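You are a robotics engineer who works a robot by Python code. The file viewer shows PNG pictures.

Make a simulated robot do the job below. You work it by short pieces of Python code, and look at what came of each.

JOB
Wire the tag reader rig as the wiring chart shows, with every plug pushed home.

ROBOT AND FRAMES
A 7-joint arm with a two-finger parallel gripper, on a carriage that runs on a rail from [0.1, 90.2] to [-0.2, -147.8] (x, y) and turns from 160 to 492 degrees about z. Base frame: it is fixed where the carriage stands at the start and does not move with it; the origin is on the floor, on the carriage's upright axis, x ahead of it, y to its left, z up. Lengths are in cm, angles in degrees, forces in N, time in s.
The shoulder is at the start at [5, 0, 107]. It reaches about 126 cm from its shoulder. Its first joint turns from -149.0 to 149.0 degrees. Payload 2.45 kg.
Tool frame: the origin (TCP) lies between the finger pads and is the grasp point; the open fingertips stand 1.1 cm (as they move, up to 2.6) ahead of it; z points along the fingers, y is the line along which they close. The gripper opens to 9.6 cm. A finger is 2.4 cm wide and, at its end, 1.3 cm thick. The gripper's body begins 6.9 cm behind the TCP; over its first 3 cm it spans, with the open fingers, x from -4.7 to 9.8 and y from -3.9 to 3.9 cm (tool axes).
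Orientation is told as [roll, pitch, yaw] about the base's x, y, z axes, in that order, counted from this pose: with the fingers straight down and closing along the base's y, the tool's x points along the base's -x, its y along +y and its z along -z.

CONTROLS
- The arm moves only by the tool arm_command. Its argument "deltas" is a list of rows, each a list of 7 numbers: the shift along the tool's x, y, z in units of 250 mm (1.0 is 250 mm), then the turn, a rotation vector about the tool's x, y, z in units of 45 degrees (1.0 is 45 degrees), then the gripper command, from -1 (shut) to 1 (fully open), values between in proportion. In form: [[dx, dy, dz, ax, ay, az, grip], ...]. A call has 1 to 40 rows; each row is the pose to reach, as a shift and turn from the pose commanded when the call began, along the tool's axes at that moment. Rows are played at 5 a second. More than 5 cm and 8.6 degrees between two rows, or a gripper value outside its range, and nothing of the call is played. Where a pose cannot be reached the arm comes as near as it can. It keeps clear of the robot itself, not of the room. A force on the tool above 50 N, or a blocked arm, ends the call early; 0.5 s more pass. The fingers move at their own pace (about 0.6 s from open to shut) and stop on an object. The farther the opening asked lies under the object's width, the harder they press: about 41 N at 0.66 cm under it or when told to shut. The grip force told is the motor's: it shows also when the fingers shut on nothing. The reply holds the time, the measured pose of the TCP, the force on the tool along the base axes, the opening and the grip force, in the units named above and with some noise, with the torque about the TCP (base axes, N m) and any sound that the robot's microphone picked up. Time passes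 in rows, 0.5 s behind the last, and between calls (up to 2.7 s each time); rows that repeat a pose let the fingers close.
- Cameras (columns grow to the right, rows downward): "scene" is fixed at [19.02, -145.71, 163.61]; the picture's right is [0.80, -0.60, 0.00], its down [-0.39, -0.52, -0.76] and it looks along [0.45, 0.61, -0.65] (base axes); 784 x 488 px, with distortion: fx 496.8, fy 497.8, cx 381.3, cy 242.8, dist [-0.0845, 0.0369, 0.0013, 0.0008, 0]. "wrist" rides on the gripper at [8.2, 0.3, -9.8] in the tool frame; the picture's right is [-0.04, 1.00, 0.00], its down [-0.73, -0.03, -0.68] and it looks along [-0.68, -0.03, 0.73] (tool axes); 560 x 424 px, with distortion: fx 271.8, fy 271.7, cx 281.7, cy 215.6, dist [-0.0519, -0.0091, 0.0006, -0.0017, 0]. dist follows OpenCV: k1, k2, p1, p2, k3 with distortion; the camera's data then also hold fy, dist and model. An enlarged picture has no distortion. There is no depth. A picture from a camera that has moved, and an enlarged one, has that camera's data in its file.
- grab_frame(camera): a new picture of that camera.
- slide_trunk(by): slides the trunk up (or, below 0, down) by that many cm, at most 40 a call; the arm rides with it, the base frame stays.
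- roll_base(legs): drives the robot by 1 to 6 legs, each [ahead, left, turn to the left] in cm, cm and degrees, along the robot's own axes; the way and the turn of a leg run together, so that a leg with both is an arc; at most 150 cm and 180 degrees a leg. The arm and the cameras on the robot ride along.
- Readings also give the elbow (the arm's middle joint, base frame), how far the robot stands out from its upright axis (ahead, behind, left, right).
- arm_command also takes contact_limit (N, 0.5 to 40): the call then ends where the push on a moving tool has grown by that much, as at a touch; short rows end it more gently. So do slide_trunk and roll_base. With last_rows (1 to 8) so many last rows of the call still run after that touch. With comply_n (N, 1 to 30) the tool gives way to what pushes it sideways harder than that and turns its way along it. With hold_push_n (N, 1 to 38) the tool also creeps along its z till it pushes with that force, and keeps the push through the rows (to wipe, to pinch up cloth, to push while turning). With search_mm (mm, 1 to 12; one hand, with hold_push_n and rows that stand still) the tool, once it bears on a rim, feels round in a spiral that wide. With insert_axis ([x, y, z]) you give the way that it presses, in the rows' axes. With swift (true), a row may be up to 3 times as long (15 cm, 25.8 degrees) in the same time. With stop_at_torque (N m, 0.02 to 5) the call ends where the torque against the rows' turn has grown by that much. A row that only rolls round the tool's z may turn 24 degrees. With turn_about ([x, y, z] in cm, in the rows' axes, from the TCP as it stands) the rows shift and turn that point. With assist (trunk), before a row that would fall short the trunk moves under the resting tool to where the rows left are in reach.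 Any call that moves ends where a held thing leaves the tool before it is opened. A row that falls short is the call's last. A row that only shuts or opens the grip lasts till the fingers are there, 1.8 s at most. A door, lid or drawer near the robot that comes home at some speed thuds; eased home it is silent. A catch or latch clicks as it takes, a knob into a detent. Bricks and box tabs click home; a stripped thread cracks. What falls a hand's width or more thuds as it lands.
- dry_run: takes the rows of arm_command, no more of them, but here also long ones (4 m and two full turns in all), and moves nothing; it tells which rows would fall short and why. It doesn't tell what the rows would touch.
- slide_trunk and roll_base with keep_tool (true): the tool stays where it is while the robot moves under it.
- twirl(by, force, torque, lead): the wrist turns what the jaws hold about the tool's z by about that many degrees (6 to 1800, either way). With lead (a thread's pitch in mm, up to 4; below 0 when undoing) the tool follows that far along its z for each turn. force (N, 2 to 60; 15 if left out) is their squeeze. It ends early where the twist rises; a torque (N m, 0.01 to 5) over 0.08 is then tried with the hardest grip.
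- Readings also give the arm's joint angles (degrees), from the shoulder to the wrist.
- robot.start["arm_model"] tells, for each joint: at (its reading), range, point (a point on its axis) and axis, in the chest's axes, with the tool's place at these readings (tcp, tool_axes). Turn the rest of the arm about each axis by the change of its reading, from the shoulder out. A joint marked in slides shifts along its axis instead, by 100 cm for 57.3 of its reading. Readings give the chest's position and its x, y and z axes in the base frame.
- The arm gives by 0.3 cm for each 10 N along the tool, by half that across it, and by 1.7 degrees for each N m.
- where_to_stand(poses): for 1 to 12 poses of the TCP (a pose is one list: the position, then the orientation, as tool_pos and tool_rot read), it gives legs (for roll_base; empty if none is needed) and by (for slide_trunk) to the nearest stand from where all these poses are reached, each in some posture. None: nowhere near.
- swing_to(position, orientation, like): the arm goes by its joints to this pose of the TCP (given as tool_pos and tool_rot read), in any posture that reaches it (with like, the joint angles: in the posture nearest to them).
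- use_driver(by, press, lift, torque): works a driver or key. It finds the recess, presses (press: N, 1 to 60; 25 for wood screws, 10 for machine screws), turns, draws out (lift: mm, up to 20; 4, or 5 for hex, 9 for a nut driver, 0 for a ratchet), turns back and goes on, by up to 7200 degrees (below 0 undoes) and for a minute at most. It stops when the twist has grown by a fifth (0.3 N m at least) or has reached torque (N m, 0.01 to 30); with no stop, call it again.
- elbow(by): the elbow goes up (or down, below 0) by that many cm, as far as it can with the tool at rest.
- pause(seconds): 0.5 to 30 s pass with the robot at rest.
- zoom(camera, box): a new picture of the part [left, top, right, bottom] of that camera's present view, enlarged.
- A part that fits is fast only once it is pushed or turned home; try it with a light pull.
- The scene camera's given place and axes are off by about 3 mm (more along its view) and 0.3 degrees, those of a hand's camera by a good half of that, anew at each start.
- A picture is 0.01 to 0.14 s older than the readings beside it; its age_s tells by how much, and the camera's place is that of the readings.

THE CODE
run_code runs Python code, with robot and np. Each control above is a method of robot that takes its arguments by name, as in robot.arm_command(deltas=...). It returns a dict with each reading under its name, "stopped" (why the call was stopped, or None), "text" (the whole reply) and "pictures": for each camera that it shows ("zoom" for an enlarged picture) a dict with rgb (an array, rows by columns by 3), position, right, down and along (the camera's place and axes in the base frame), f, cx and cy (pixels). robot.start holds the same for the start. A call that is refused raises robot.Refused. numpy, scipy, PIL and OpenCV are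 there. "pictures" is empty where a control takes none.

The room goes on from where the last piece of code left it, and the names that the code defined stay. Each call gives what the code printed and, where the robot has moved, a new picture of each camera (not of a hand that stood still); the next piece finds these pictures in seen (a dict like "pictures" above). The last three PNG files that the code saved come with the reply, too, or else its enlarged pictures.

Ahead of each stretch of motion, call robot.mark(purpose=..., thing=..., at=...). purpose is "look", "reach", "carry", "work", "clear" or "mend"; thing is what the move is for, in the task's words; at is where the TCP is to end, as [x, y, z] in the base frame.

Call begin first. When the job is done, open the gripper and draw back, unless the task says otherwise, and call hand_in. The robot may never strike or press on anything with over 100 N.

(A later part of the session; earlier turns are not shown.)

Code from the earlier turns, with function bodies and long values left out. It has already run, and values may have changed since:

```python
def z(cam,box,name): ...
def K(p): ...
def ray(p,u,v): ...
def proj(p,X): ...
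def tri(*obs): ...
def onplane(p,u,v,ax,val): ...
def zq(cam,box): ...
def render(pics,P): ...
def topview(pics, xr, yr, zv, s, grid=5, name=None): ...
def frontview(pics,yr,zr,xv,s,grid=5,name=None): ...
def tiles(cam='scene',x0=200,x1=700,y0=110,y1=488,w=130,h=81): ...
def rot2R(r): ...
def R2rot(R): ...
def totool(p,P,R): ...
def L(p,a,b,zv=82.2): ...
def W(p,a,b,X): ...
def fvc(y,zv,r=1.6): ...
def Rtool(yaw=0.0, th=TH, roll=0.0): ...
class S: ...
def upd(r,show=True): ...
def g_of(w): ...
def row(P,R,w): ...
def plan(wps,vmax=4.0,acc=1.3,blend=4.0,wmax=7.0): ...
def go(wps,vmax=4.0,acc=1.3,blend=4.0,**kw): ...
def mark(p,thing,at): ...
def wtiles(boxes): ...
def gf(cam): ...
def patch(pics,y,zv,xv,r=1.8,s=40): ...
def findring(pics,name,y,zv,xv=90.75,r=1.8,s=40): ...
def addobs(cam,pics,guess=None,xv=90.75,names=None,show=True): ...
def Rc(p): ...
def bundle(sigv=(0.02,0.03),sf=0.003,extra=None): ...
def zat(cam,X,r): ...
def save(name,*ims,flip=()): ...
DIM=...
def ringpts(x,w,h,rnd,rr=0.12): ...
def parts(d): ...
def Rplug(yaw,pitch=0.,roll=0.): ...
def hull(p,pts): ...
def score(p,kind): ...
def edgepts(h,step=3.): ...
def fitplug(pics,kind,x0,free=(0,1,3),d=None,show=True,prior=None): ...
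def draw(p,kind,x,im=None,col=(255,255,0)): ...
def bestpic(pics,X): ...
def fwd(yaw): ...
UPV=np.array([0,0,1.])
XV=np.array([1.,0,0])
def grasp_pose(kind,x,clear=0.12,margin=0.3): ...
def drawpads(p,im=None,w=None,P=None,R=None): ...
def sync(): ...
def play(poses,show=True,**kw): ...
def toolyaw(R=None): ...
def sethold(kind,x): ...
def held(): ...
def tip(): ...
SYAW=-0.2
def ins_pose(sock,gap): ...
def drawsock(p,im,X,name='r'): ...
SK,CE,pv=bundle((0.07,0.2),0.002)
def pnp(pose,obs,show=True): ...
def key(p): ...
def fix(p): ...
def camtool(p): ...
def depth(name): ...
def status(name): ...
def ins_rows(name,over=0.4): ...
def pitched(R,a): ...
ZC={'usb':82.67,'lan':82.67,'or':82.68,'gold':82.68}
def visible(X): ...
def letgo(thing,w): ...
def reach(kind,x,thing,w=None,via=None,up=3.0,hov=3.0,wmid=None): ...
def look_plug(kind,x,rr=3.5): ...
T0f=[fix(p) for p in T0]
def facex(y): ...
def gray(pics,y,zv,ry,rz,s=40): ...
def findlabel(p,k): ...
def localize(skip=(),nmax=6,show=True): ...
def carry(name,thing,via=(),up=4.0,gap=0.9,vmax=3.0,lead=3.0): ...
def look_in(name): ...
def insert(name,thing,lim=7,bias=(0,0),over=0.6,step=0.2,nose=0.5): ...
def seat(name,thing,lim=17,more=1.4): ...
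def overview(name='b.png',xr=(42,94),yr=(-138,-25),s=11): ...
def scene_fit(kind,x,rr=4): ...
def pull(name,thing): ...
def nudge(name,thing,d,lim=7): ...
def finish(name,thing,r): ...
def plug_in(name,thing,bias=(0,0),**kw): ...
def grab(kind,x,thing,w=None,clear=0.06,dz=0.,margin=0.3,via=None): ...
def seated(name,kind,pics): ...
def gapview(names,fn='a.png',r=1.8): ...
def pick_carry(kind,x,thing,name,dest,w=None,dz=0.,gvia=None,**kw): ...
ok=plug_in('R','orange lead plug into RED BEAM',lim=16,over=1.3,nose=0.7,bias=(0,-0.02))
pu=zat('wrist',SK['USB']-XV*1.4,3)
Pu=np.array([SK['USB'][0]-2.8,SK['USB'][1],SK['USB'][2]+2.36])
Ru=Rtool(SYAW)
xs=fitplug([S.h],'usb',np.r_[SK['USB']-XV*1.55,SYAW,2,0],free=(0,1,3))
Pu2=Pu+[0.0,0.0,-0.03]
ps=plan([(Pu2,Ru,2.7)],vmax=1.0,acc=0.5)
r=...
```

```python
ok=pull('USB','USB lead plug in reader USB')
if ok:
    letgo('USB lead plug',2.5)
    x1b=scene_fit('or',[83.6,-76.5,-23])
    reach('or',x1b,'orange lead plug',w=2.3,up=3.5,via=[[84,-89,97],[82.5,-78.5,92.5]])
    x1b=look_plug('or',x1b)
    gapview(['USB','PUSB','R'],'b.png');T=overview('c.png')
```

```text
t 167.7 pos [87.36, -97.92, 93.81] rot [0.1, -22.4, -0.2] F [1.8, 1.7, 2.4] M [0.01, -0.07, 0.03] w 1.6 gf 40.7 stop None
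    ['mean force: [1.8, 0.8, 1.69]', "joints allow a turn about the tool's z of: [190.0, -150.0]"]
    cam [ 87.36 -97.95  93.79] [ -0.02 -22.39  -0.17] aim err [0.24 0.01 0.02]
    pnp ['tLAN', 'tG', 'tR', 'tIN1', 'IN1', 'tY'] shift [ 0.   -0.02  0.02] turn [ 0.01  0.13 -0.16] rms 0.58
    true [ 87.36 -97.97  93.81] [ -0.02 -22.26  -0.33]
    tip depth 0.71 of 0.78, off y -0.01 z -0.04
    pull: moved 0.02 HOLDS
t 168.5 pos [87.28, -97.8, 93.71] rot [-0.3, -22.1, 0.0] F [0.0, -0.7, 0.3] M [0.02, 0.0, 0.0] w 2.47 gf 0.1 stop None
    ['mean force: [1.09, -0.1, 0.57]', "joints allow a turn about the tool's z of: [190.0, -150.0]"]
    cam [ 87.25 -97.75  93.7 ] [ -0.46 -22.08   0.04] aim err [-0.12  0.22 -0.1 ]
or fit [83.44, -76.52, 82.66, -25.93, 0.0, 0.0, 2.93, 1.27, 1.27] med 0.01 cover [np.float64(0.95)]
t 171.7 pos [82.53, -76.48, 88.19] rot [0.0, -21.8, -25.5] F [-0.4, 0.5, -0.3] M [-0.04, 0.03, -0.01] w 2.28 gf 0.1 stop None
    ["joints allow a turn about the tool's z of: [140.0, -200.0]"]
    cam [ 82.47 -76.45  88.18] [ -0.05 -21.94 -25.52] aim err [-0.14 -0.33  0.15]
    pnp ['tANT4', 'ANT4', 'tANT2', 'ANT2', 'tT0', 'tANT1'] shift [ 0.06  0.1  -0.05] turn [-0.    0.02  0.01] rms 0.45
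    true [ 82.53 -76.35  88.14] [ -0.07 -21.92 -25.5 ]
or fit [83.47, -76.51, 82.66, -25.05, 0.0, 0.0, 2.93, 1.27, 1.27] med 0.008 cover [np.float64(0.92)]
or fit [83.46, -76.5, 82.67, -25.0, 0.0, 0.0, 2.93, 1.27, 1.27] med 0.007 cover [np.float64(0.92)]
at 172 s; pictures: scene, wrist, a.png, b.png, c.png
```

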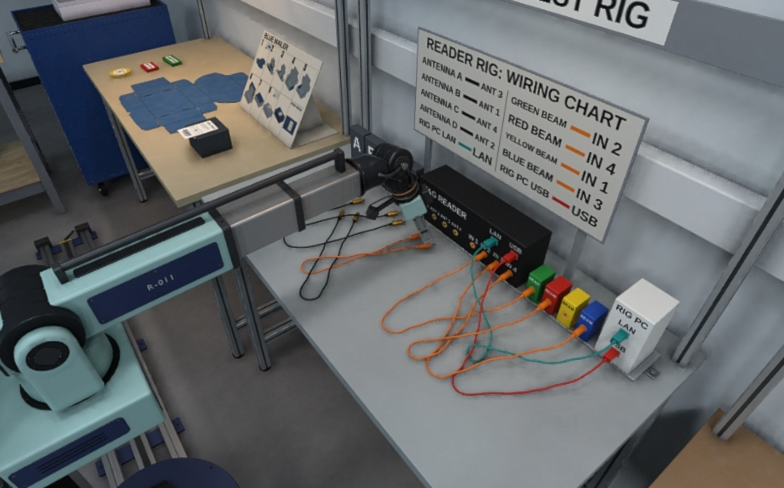

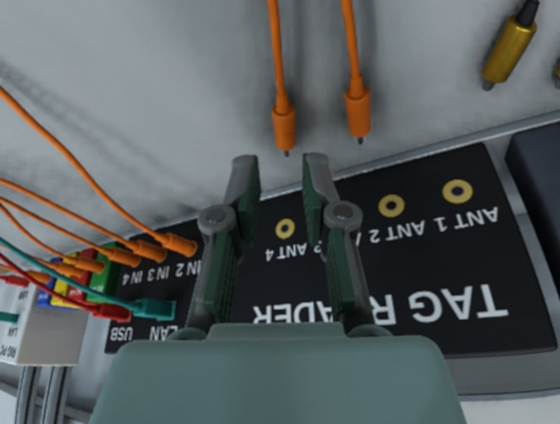

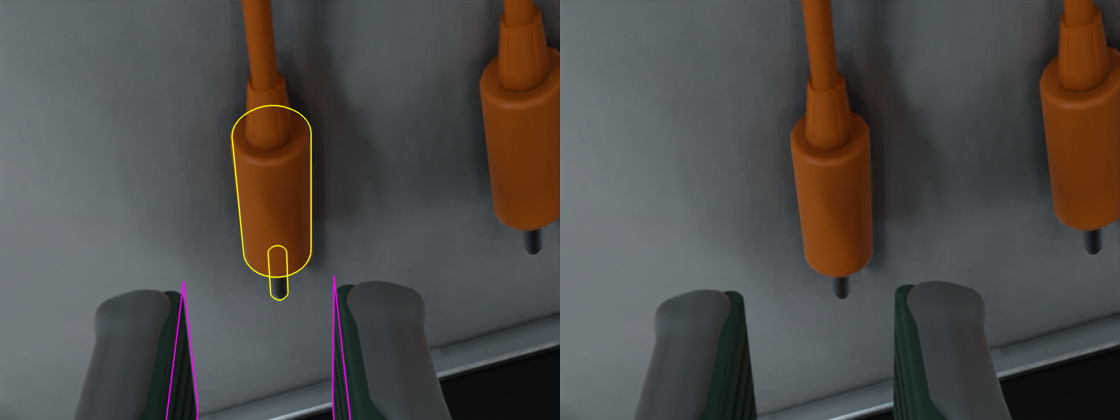

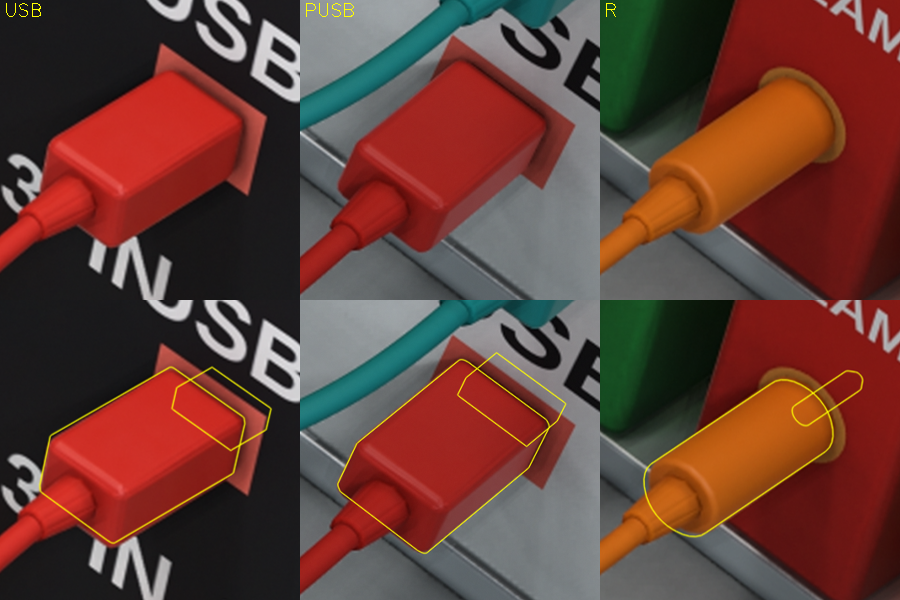

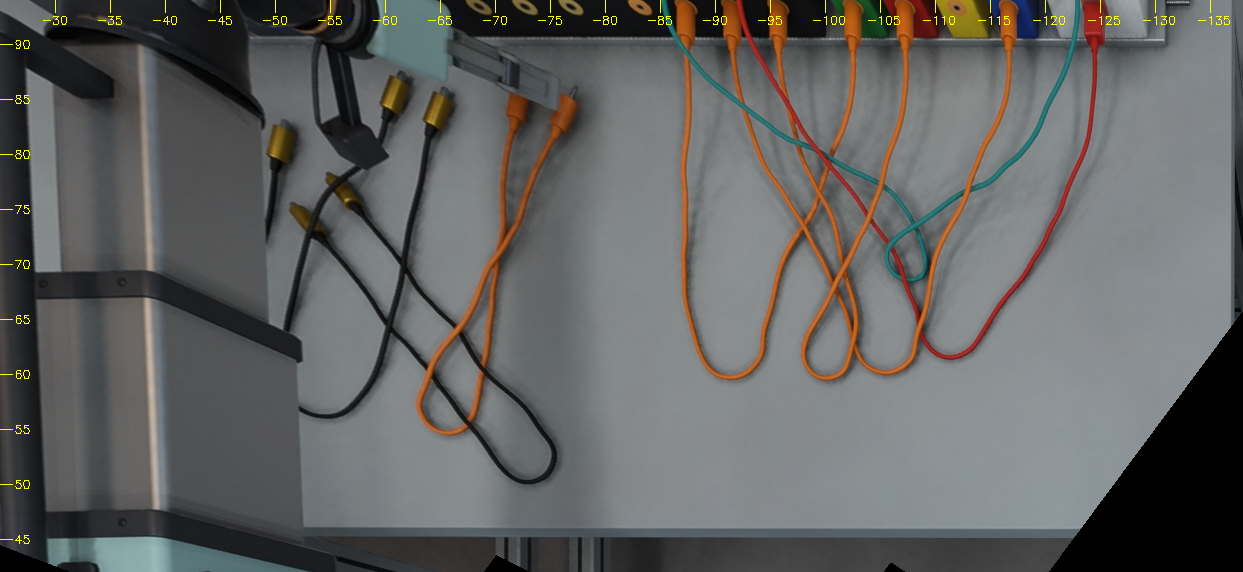

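```python
pick_carry('or',x1b,'orange lead plug','Y','YELLOW BEAM',up=6,lead=1.5,via=[[76,-87,95.5],[76.5,-104,96.5],[82.5,-113.3,94.5]],vmax=3.0)
T=overview('c.png')
```

```text
t 173.6 pos [82.21, -75.94, 85.08] rot [0.0, -21.8, -25.5] F [1.0, -0.3, 0.3] M [-0.01, -0.01, 0.0] w 2.28 gf 0.0 stop None
    ["joints allow a turn about the tool's z of: [140.0, -200.0]"]
    cam [ 82.2  -75.94  85.17] [ -0.13 -21.9  -25.49] aim err [-0.3   0.12  0.14]
t 174.4 pos [82.2, -75.93, 85.08] rot [0.6, -22.1, -25.8] F [0.1, 0.0, 0.3] M [-0.03, 0.0, 0.03] w 1.28 gf 40.8 stop None
    ['mean force: [-0.12, 0.22, 0.34]', "joints allow a turn about the tool's z of: [140.0, -200.0]"]
    cam [ 82.27 -75.99  85.14] [  0.37 -22.   -25.63] aim err [ 0.08 -0.05 -0.02]
    pnp ['ANT2', 'tANT2', 'ANT1', 'tANT1', 'tIN2', 'tIN3'] shift [ 0.07  0.08 -0.03] turn [ 0.11  0.03 -0.08] rms 0.25
    true [ 82.35 -75.91  85.11] [  0.47 -21.92 -25.74]
or fit [83.48, -76.44, 82.66, -25.57, 0.0, 0.0, 2.93, 1.27, 1.27] med 0.012 cover [np.float64(0.88)]
in hand [-0.25 -0.01  2.74] [ 0.   -0.07 -0.43]
t 179.4 pos [85.35, -113.55, 88.45] rot [0.4, -21.8, -0.2] F [0.3, -0.1, -0.5] M [0.01, -0.01, -0.01] w 1.28 gf 41.2 stop None
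    ["joints allow a turn about the tool's z of: [200.0, -140.0]"]
    cam [  85.27 -113.37   88.31] [  0.37 -21.85  -0.11] aim err [ 0.15  0.09 -0.13]
    pnp ['tG', 'tPUSB', 'tIN4'] shift [ 0.05 -0.11  0.13] turn [ 0.01 -0.04 -0.22] rms 0.14
    true [  85.32 -113.48   88.45] [  0.39 -21.89  -0.34]
    tip depth -0.71 of 1.30, off y -0.02 z 0.00
at 179 s; pictures: scene, wrist, b.png, a.png, c.png
```

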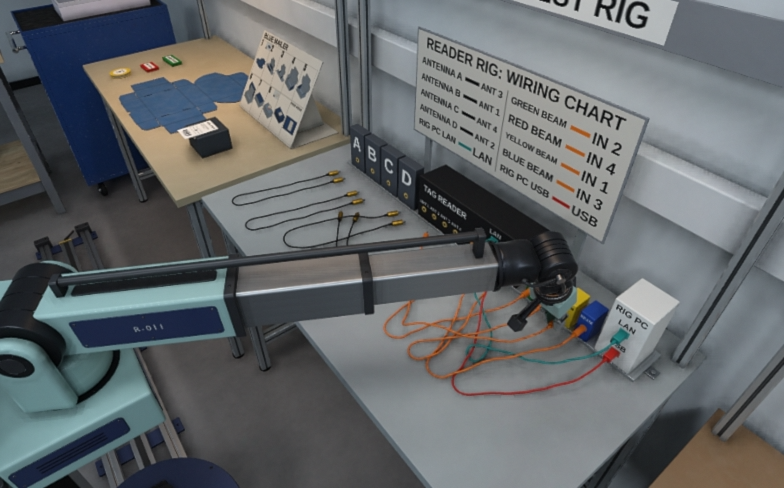

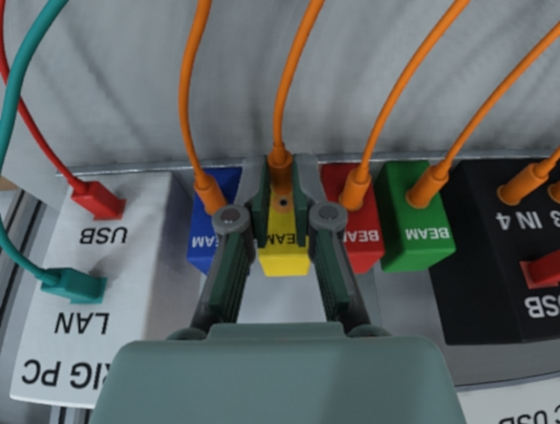

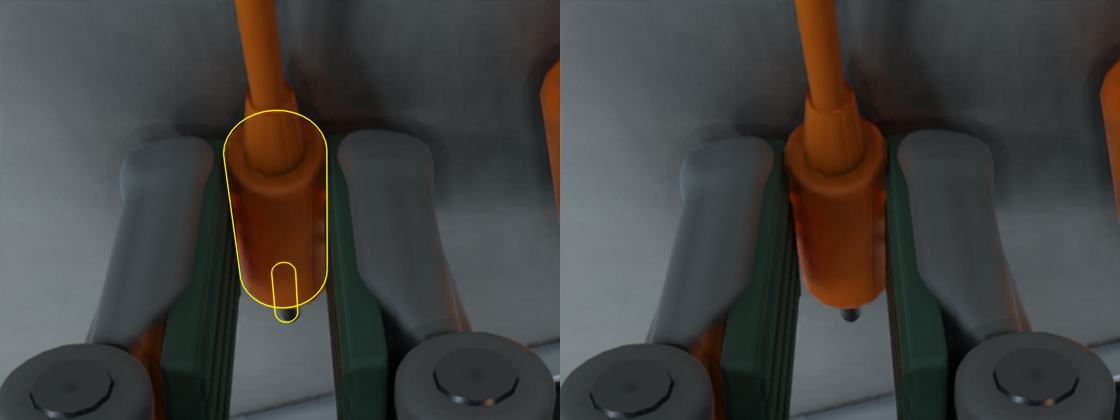

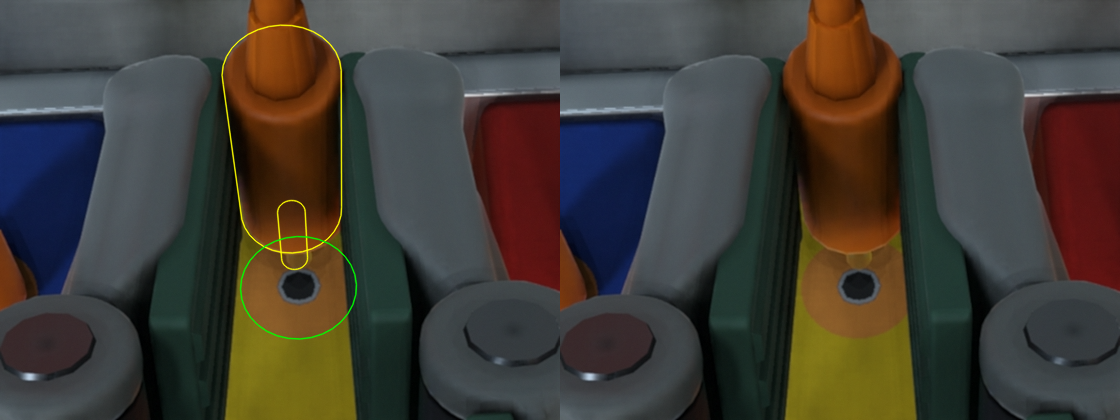

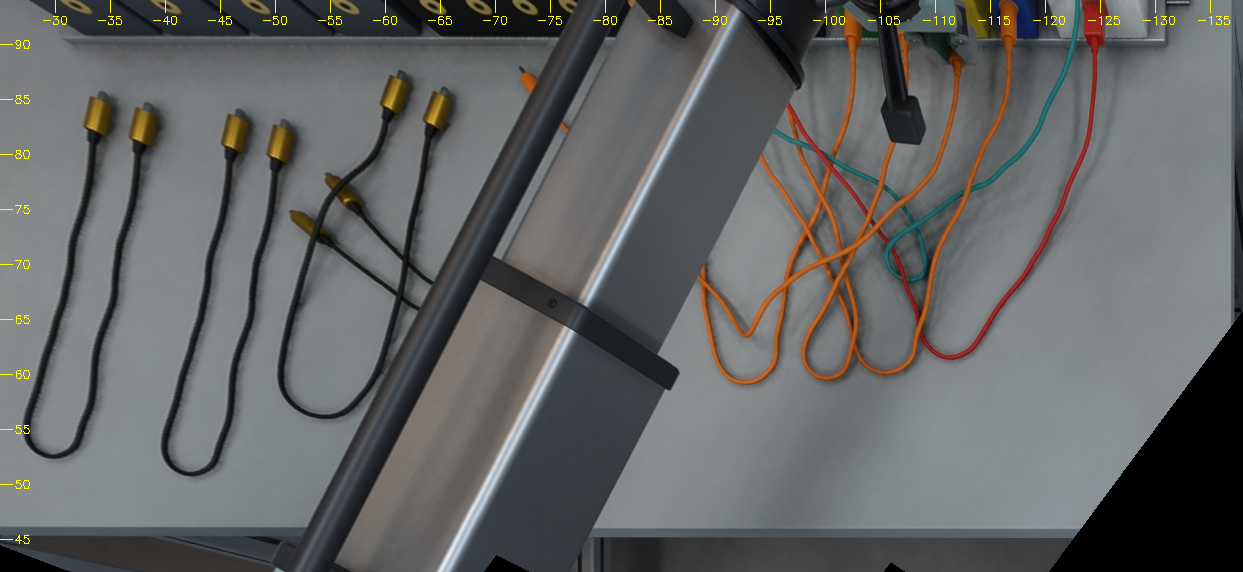

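```python
ok=plug_in('Y','orange lead plug into YELLOW BEAM',lim=16,over=1.3,nose=0.7,bias=(-0.03,-0.01))
print('TCP to face',SK['Y'][0]-S.P[0])
if ok: letgo('orange lead plug',2.1)
p=zat('scene',np.array([85,-74,82.7]),5);save('b.png',p);pO=p
```

```text
t 183.4 pos [87.37, -113.51, 88.45] rot [0.5, -21.8, -0.1] F [-4.6, 0.0, 0.0] M [0.0, 0.16, -0.07] w 1.28 gf 40.9 stop stopped in row 17: the force on the tool changed by as much as was asked; the commanded pose now lies on the row's line, as far along as the tool got
    ["joints allow a turn about the tool's z of: [200.0, -140.0]", 'heard: snap', "stopped in row 17: the force on the tool changed by as much as was asked; the commanded pose now lies on the row's line, as far along as the tool got"]
    cam [  87.52 -113.45   88.51] [  0.46 -21.88  -0.  ] aim err [-1.11  0.05  0.08]
    pnp ['tG', 'tPUSB'] shift [-0.14 -0.07 -0.07] turn [ 0.04  0.01 -0.09] rms 0.09
    true [  87.38 -113.52   88.44] [  0.5  -21.87  -0.11]
    tip depth 1.36 of 1.30, off y -0.04 z -0.01
t 184.2 pos [87.32, -113.49, 88.4] rot [0.1, -22.9, -0.1] F [4.6, -0.8, 2.3] M [-0.02, -0.11, -0.02] w 1.28 gf 40.8 stop None
    ['mean force: [3.68, -0.7, 1.41]', "joints allow a turn about the tool's z of: [200.0, -140.0]"]
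    cam [  87.24 -113.37   88.36] [  0.09 -22.8    0.05] aim err [0.26 0.16 0.04]
    pnp ['tG', 'tPUSB', 'tIN4'] shift [ 0.09 -0.12  0.03] turn [ 0.02 -0.01 -0.18] rms 0.17
    true [  87.34 -113.48   88.39] [  0.11 -22.81  -0.14]
    tip depth 1.35 of 1.30, off y -0.03 z 0.01
    pull: moved 0.01 HOLDS
TCP to face 2.7068505232985984
t 185.4 pos [87.32, -113.48, 88.4] rot [0.1, -22.9, -0.1] F [0.6, 0.0, 0.0] M [0.0, 0.0, -0.02] w 2.09 gf 0.0 stop None
    ['mean force: [-0.05, 0.33, -0.19]', "joints allow a turn about the tool's z of: [200.0, -140.0]"]
    cam [  87.25 -113.36   88.36] [  0.09 -22.82   0.04] aim err [-0.09  0.13 -0.03]
at 185 s; pictures: scene, wrist, a.png, b.png
```

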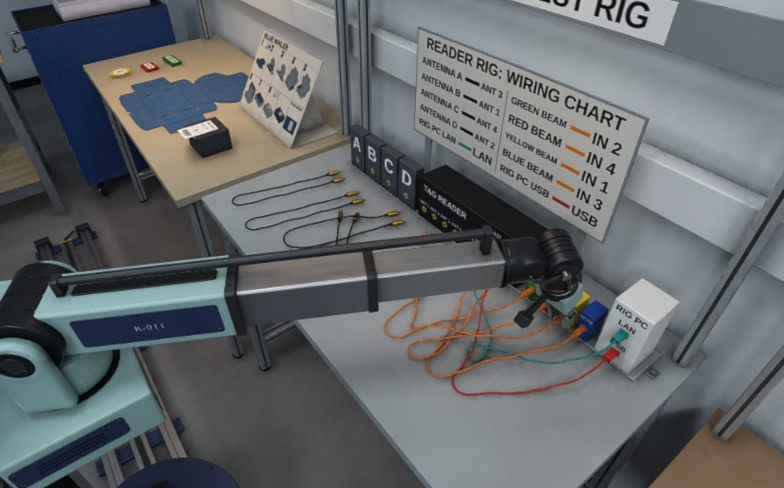

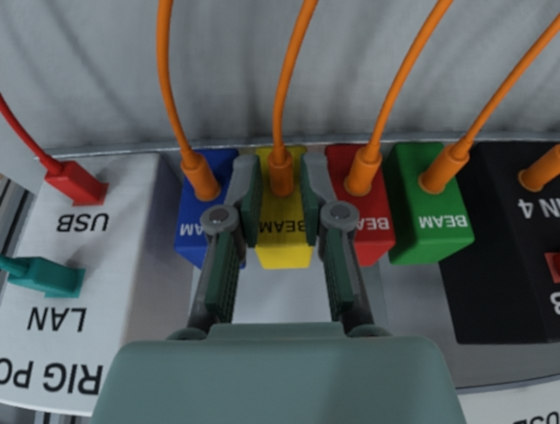

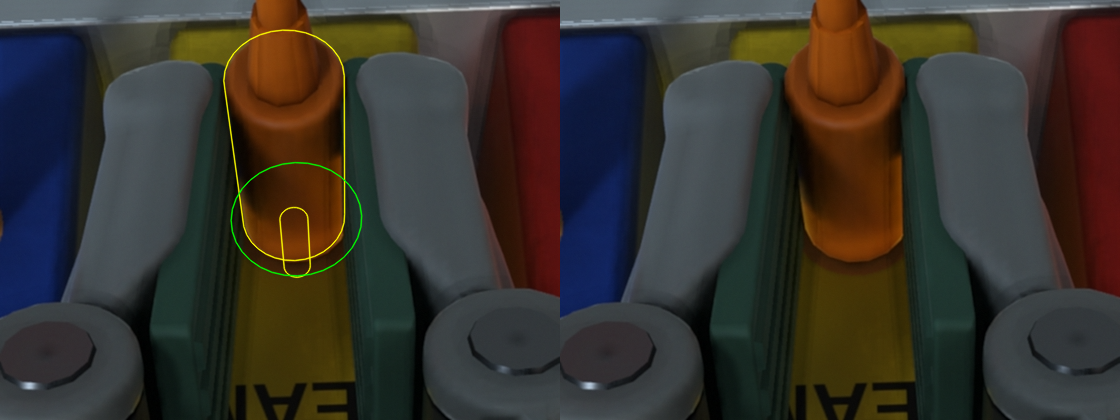

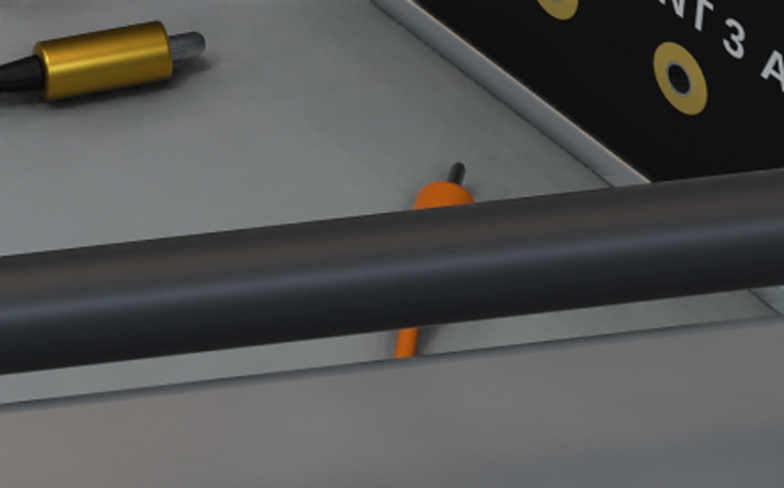

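```python
A=onplane(pO,459,166,2,82.66);B=onplane(pO,407,340,2,82.4);yw=np.degrees(np.arctan2(*(A-B)[[1,0]]));c=A-fwd(yw)*2.7;print(A,B,yw,c)
x1a=np.r_[c,yw,0,0]
reach('or',x1a,'orange lead plug',w=2.3,up=4,via=[[84,-106,97],[83.5,-88,97],[84,-76.5,92]])
x1a=look_plug('or',x1a);T=overview('c.png')
```

```text
[ 87.47 -72.44  82.66] [ 83.15 -75.87  82.4 ] 38.51161454392212 [ 85.35 -74.12  82.66]
t 189.9 pos [84.56, -74.88, 88.28] rot [0.8, -21.8, 38.0] F [-0.9, -0.8, 0.2] M [-0.04, 0.02, -0.02] w 2.33 gf 0.1 stop None
    ["joints allow a turn about the tool's z of: [210.0, -120.0]"]
    cam [ 84.46 -74.8   88.31] [  0.64 -21.84  38.06] aim err [-0.17 -0.11  0.28]
    pnp ['tANT4', 'ANT4', 'tT2', 'tD', 'D', 'C'] shift [ 0.12 -0.19  0.01] turn [-0.05  0.1  -0.17] rms 0.50
    true [ 84.59 -75.    88.32] [  0.66 -21.74  37.87]
or fit [85.33, -74.08, 82.66, 38.21, 0.0, 0.0, 2.93, 1.27, 1.27] med 0.004 cover [np.float64(0.94)]
or fit [85.35, -74.07, 82.63, 38.29, 0.0, 0.0, 2.93, 1.27, 1.27] med 0.004 cover [np.float64(0.94)]
at 190 s; pictures: scene, wrist, a.png, c.png
```

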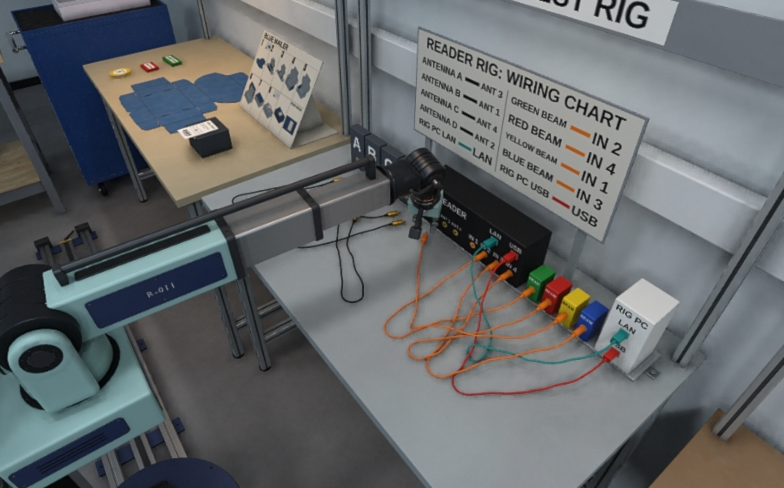

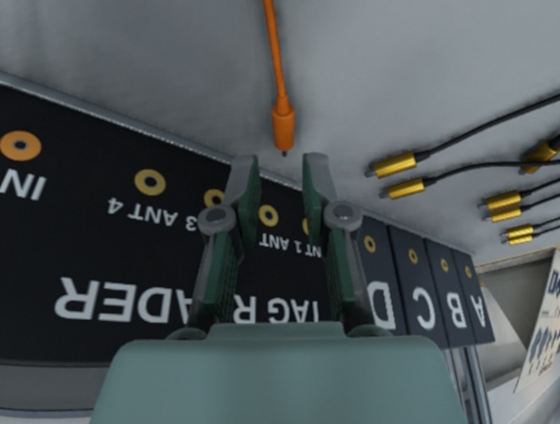

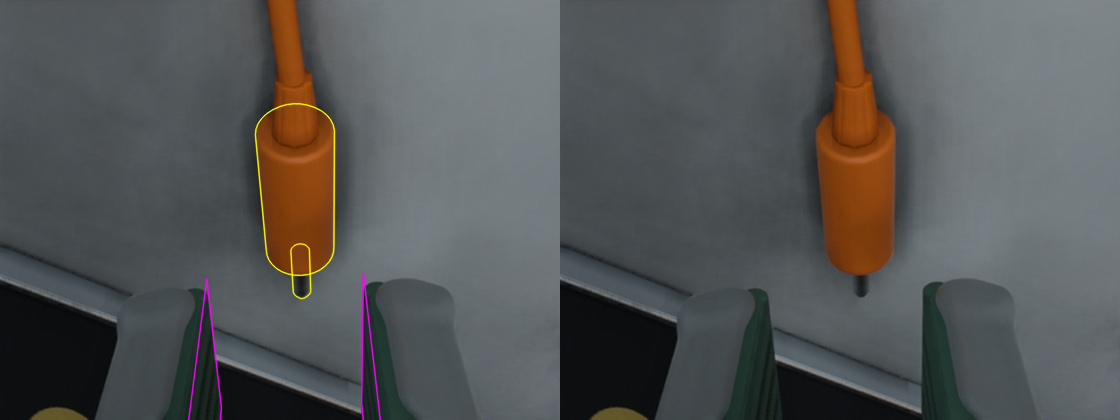

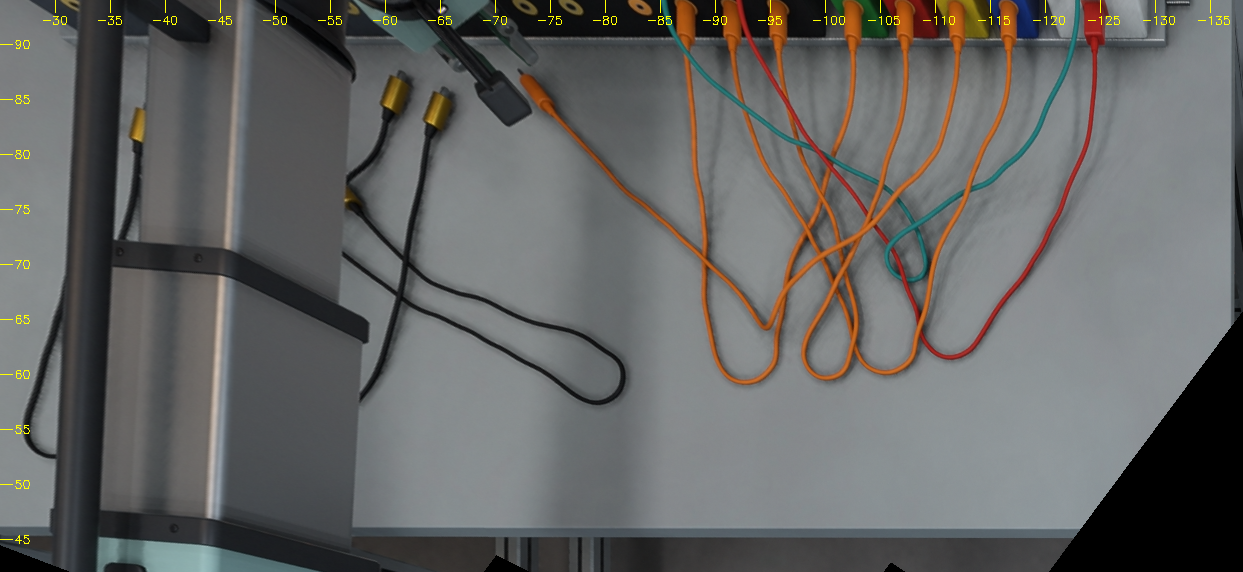

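```python
pick_carry('or',x1a,'orange lead plug','IN1','IN 1',up=3.2,lead=1.5,via=[[83.3,-82,88.5]],vmax=2.5)
```

```text
t 191.9 pos [84.26, -74.55, 85.0] rot [-0.4, -22.2, 38.9] F [0.0, 0.6, 0.2] M [-0.01, -0.01, -0.01] w 2.33 gf 0.1 stop None
    ["joints allow a turn about the tool's z of: [210.0, -120.0]"]
    cam [ 84.34 -74.59  84.83] [ -0.35 -22.1   38.86] aim err [-0.15  0.15 -0.2 ]
t 192.7 pos [84.26, -74.55, 84.99] rot [-0.4, -22.2, 38.9] F [-0.6, 0.1, -1.1] M [-0.02, -0.01, 0.0] w 1.26 gf 40.4 stop None
    ['mean force: [-0.09, -0.12, 0.08]', "joints allow a turn about the tool's z of: [210.0, -120.0]"]
    cam [ 84.34 -74.59  84.82] [ -0.35 -22.1   38.86] aim err [ 0.   -0.   -0.01]
    pnp ['ANT3', 'ANT4', 'tANT4', 'D', 'C', 'B'] shift [ 0.05 -0.09  0.11] turn [-0.1  -0.02 -0.12] rms 0.96
    true [ 84.38 -74.68  84.93] [ -0.45 -22.05  38.77]
or fit [85.26, -74.01, 82.66, 38.61, 0.0, 0.0, 2.93, 1.27, 1.27] med 0.014 cover [np.float64(0.89)]
in hand [-0.18 -0.01  2.52] [0.   0.05 0.41]
t 195.6 pos [85.28, -85.84, 88.15] rot [-0.2, -21.8, -0.2] F [0.5, 0.8, 0.6] M [-0.01, -0.02, 0.0] w 1.26 gf 40.8 stop None
    ["joints allow a turn about the tool's z of: [180.0, -160.0]"]
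    cam [ 85.38 -85.73  87.99] [ -0.26 -21.97  -0.12] aim err [ 0.02  0.17 -0.27]
    pnp ['tANT4', 'ANT4', 'tIN3', 'tANT3', 'ANT3', 'tT1'] shift [-0.08 -0.07  0.12] turn [ 0.03  0.15 -0.18] rms 0.45
    true [ 85.29 -85.8   88.11] [ -0.23 -21.82  -0.31]
    tip depth -0.97 of 1.30, off y 0.10 z -0.17
at 196 s; pictures: scene, wrist, b.png, a.png
```

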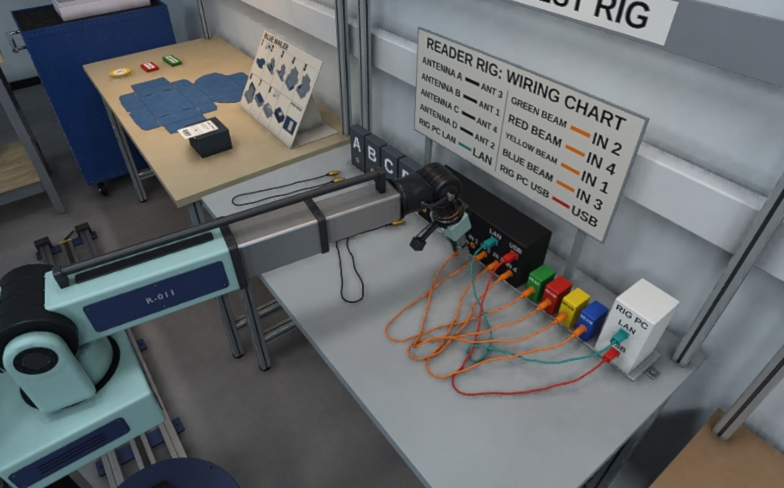

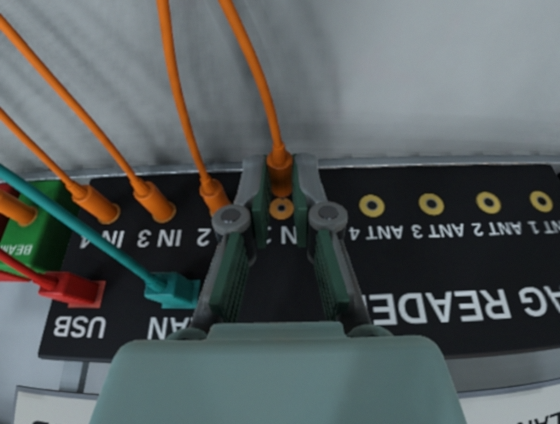

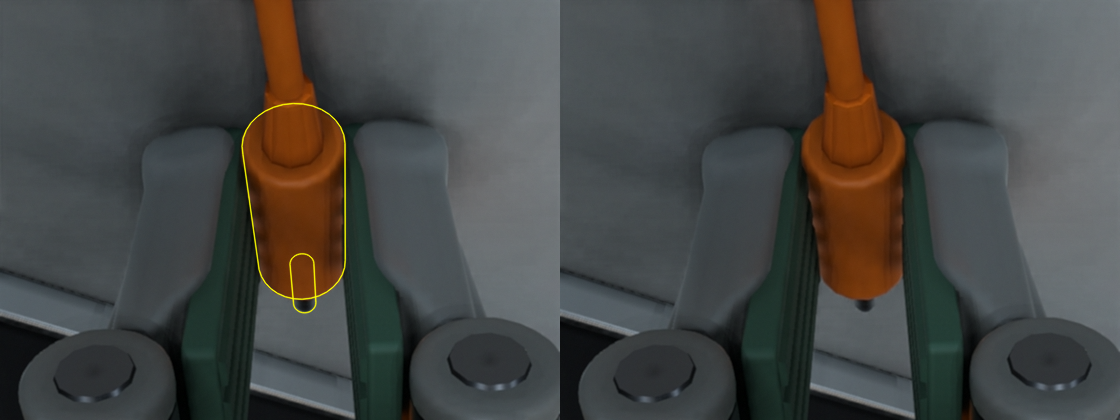

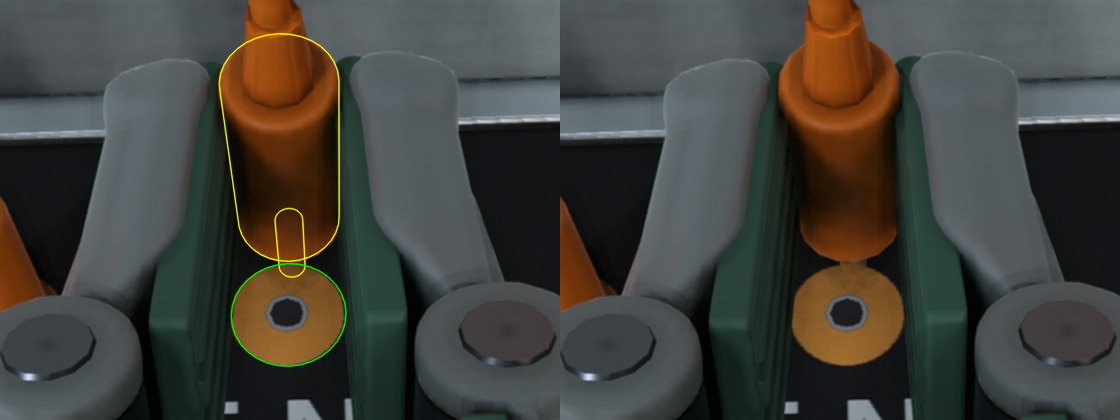

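```python
ok=plug_in('IN1','orange lead plug into IN 1',lim=16,over=1.3,nose=0.7,bias=(-0.02,0))
print('TCP to face',SK['IN1'][0]-S.P[0])
if ok: letgo('orange lead plug',2.1)
T=overview('c.png')
```

```text
t 199.4 pos [87.57, -86.0, 88.26] rot [-0.2, -22.2, 0.2] F [-2.5, 2.1, -1.1] M [0.03, 0.15, 0.01] w 1.26 gf 41.3 stop stopped in row 17: the force on the tool changed by as much as was asked; the commanded pose now lies on the row's line, as far along as the tool got
    ["joints allow a turn about the tool's z of: [180.0, -160.0]", 'heard: snap', "stopped in row 17: the force on the tool changed by as much as was asked; the commanded pose now lies on the row's line, as far along as the tool got"]
    cam [ 87.65 -85.93  88.31] [ -0.35 -22.23   0.3 ] aim err [-1.21 -0.03  0.1 ]
    pnp ['tANT4', 'ANT4', 'tT2', 'tIN3', 'tANT3', 'ANT3'] shift [ 0.03 -0.05 -0.07] turn [ 0.11  0.12 -0.08] rms 0.41
    true [ 87.67 -85.98  88.24] [ -0.23 -22.11   0.17]
    tip depth 1.42 of 1.30, off y -0.05 z -0.01
t 200.3 pos [87.53, -86.0, 88.21] rot [-0.2, -23.0, 0.4] F [3.8, 2.7, -0.6] M [0.06, -0.03, 0.04] w 1.26 gf 40.7 stop None
    ['mean force: [2.81, 2.42, -0.53]', "joints allow a turn about the tool's z of: [180.0, -160.0]"]
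    cam [ 87.54 -85.99  88.17] [ -0.38 -23.01   0.46] aim err [ 0.16 -0.02  0.01]
    pnp ['tANT4', 'ANT4', 'tT2', 'tIN3', 'tANT3', 'ANT3'] shift [0.09 0.01 0.03] turn [ 0.07  0.07 -0.11] rms 0.41
    true [ 87.63 -85.98  88.2 ] [ -0.3  -22.94   0.33]
    tip depth 1.41 of 1.30, off y -0.05 z -0.01
    pull: moved 0.01 HOLDS
TCP to face 2.5008400600068796
t 201.5 pos [87.53, -86.01, 88.21] rot [-0.1, -23.0, 0.4] F [0.1, -0.2, 0.1] M [-0.01, 0.03, 0.0] w 2.06 gf 0.0 stop None
    ['mean force: [-0.28, 0.49, -0.4]', "joints allow a turn about the tool's z of: [180.0, -160.0]"]
    cam [ 87.55 -86.    88.16] [ -0.34 -22.99   0.49] aim err [-0.08 -0.02 -0.03]
at 202 s; pictures: scene, wrist, a.png, c.png
```

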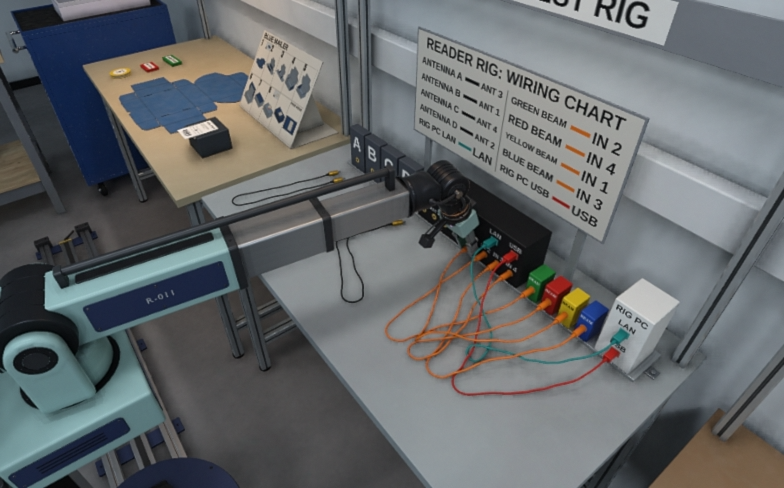

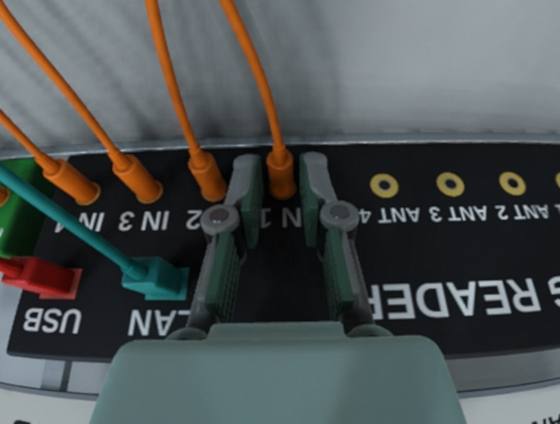

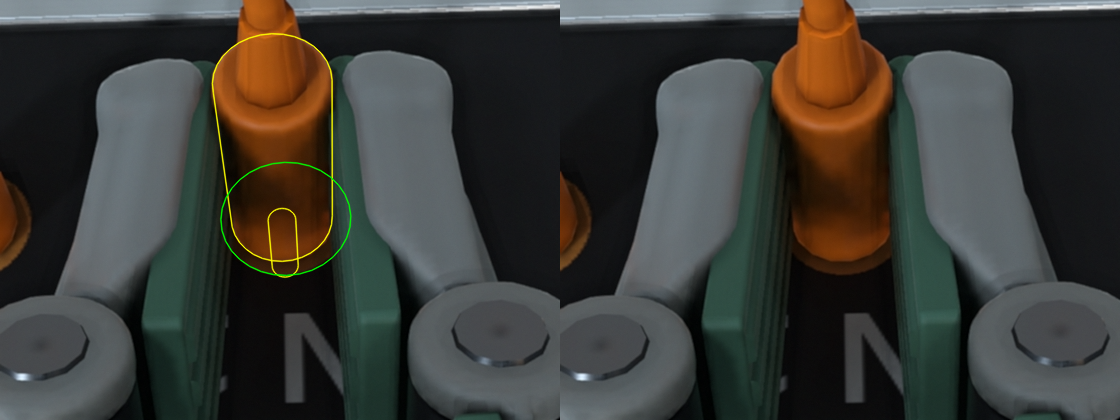

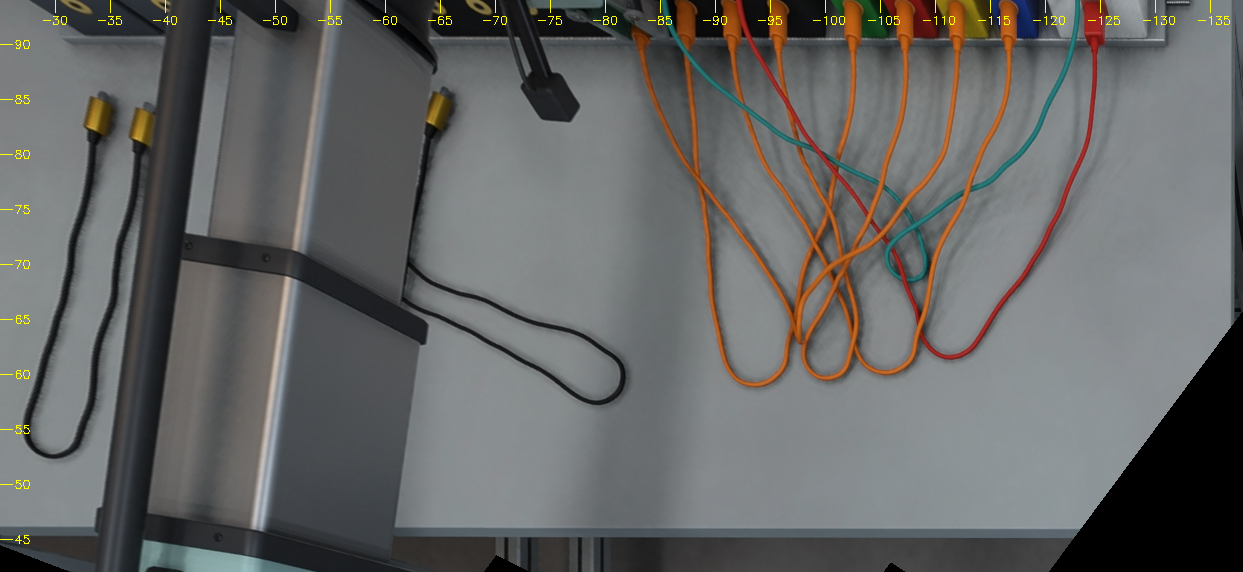

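```python
ZC['gold']=82.66
xk=fitplug([bestpic(T0f,[85.1,-61,82.66])],'gold',[85.1,-61,82.66,-22],free=(0,1,3))[:6]
reach('gold',xk,'black lead plug',w=2.3,via=[[84,-78,91],[84,-64,89.5]])
xk=look_plug('gold',xk);xw=fitplug([S.h],'gold',xk,free=(0,1,2,3,4));xw=fitplug([S.h],'gold',xk,free=(0,1,3,6,7))
```

```text
gold fit [85.15, -61.18, 82.66, -23.63, 0.0, 0.0, 2.8, 1.26, 1.26] med 0.02 cover [np.float64(1.0)]
t 204.6 pos [84.26, -60.7, 88.08] rot [-0.1, -22.2, -24.0] F [0.2, -0.2, 0.7] M [0.0, 0.01, -0.01] w 2.23 gf 0.1 stop None
    ["joints allow a turn about the tool's z of: [130.0, -210.0]"]
    cam [ 84.29 -60.73  88.13] [ -0.18 -22.23 -24.01] aim err [0.04 0.05 0.1 ]
    pnp ['C', 'tC', 'tANT2', 'ANT2', 'tANT3', 'ANT3'] shift [0.09 0.09 0.02] turn [ 0.07 -0.01  0.04] rms 0.39
    true [ 84.38 -60.63  88.15] [ -0.11 -22.21 -24.  ]
gold fit [85.14, -61.17, 82.66, -21.49, 0.0, 0.0, 2.8, 1.26, 1.26] med 0.019 cover [np.float64(0.91)]
gold fit [84.99, -61.1, 82.8, -21.48, 0.0, 0.0, 2.8, 1.26, 1.26] med 0.017 cover [np.float64(0.9)]
gold fit [85.0, -61.11, 82.79, -21.48, 0.09, 0.0, 2.8, 1.26, 1.26] med 0.016 cover [np.float64(0.9)]
gold fit [85.11, -61.16, 82.66, -20.04, 0.0, 0.0, 2.9, 1.25, 1.26] med 0.004 cover [np.float64(0.89)]
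at 205 s; pictures: scene, wrist, a.png
```

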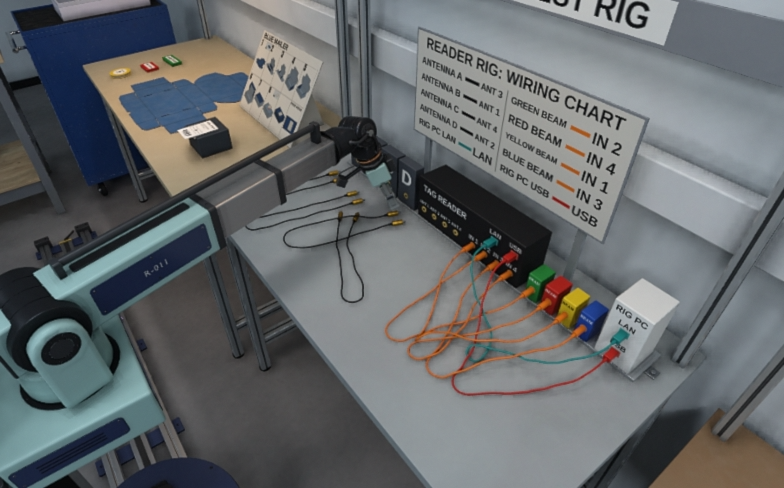

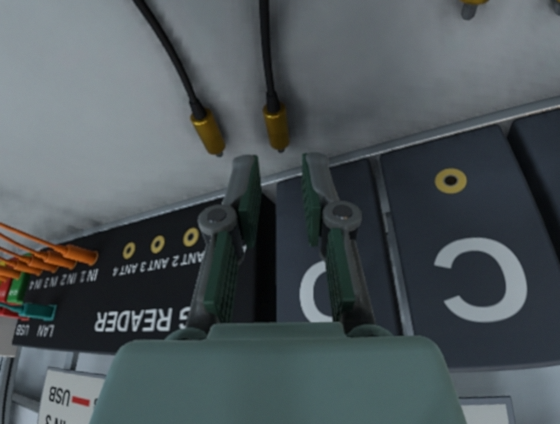

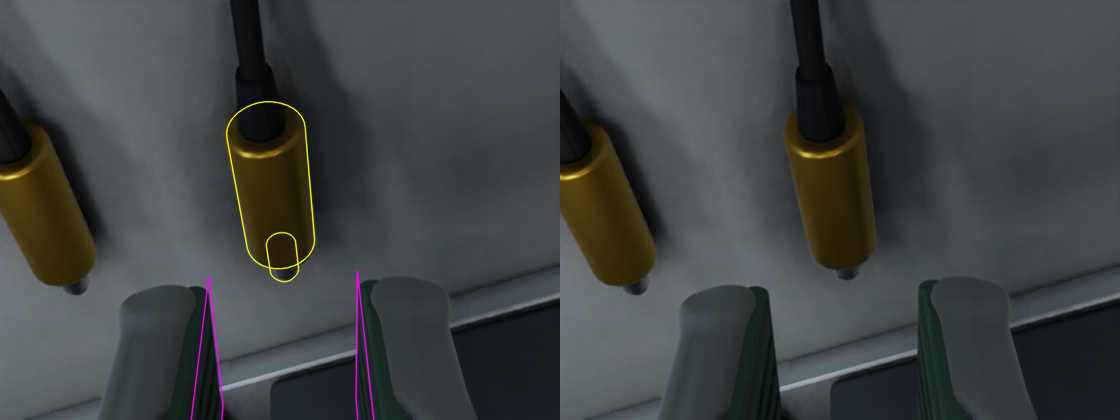

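```python
DIM['gold'].update(L=2.9,W=1.25,H=1.25,pin=0.8)
xk=fitplug([S.h],'gold',xw[:6],free=(0,1,3))[:6]
pick_carry('gold',xk,'black lead plug','ANT2','ANT 2',up=4.5,lead=1.3,via=[[84,-69,89.3]],vmax=2.5)
T=overview('c.png')
```

```text
gold fit [85.11, -61.16, 82.66, -20.23, 0.0, 0.0, 2.9, 1.25, 1.25] med 0.004 cover [np.float64(0.89)]
t 206.5 pos [84.02, -60.98, 84.99] rot [-0.1, -21.8, -20.0] F [0.5, 0.8, 0.2] M [-0.03, 0.0, -0.05] w 2.23 gf 0.0 stop None
    ["joints allow a turn about the tool's z of: [130.0, -200.0]"]
    cam [ 84.12 -60.89  84.85] [ -0.1  -21.86 -20.13] aim err [ 0.02 -0.11 -0.18]
t 207.0 pos [84.02, -60.99, 84.99] rot [-0.1, -21.8, -20.0] F [0.5, -0.1, 1.1] M [-0.01, -0.02, 0.0] w 1.29 gf 41.1 stop None
    ['mean force: [0.04, -0.16, 0.16]', "joints allow a turn about the tool's z of: [130.0, -200.0]"]
    cam [ 84.12 -60.9   84.84] [ -0.1  -21.86 -20.12] aim err [ 0.   -0.01 -0.01]
    pnp ['C', 'ANT2', 'tANT2', 'ANT3', 'tANT3', 'ANT4'] shift [0.06 0.03 0.11] turn [ 0.   -0.05 -0.07] rms 0.33
    true [ 84.17 -60.87  84.95] [ -0.08 -21.91 -20.2 ]
gold fit [85.12, -61.24, 82.66, -20.23, 0.0, 0.0, 2.9, 1.25, 1.25] med 0.013 cover [np.float64(0.86)]
in hand [-0.09 -0.02  2.5 ] [ 0.   -0.09  0.08]
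t 209.4 pos [85.8, -71.9, 88.37] rot [0.0, -21.7, -0.4] F [0.1, -0.1, 0.3] M [-0.03, 0.0, 0.03] w 1.29 gf 40.1 stop None
    ["joints allow a turn about the tool's z of: [170.0, -170.0]"]
    cam [ 85.78 -71.97  88.21] [  0.04 -21.73  -0.37] aim err [-0.23 -0.04 -0.07]
    pnp ['tANT4', 'ANT4', 'tT2', 'tD', 'D', 'tIN1'] shift [ 0.08 -0.02  0.13] turn [-0.06 -0.02 -0.13] rms 0.44
    true [ 85.86 -71.99  88.34] [ -0.03 -21.75  -0.48]
    tip depth -1.06 of 0.80, off y -0.07 z 0.05
at 209 s; pictures: scene, wrist, b.png, a.png, c.png
```

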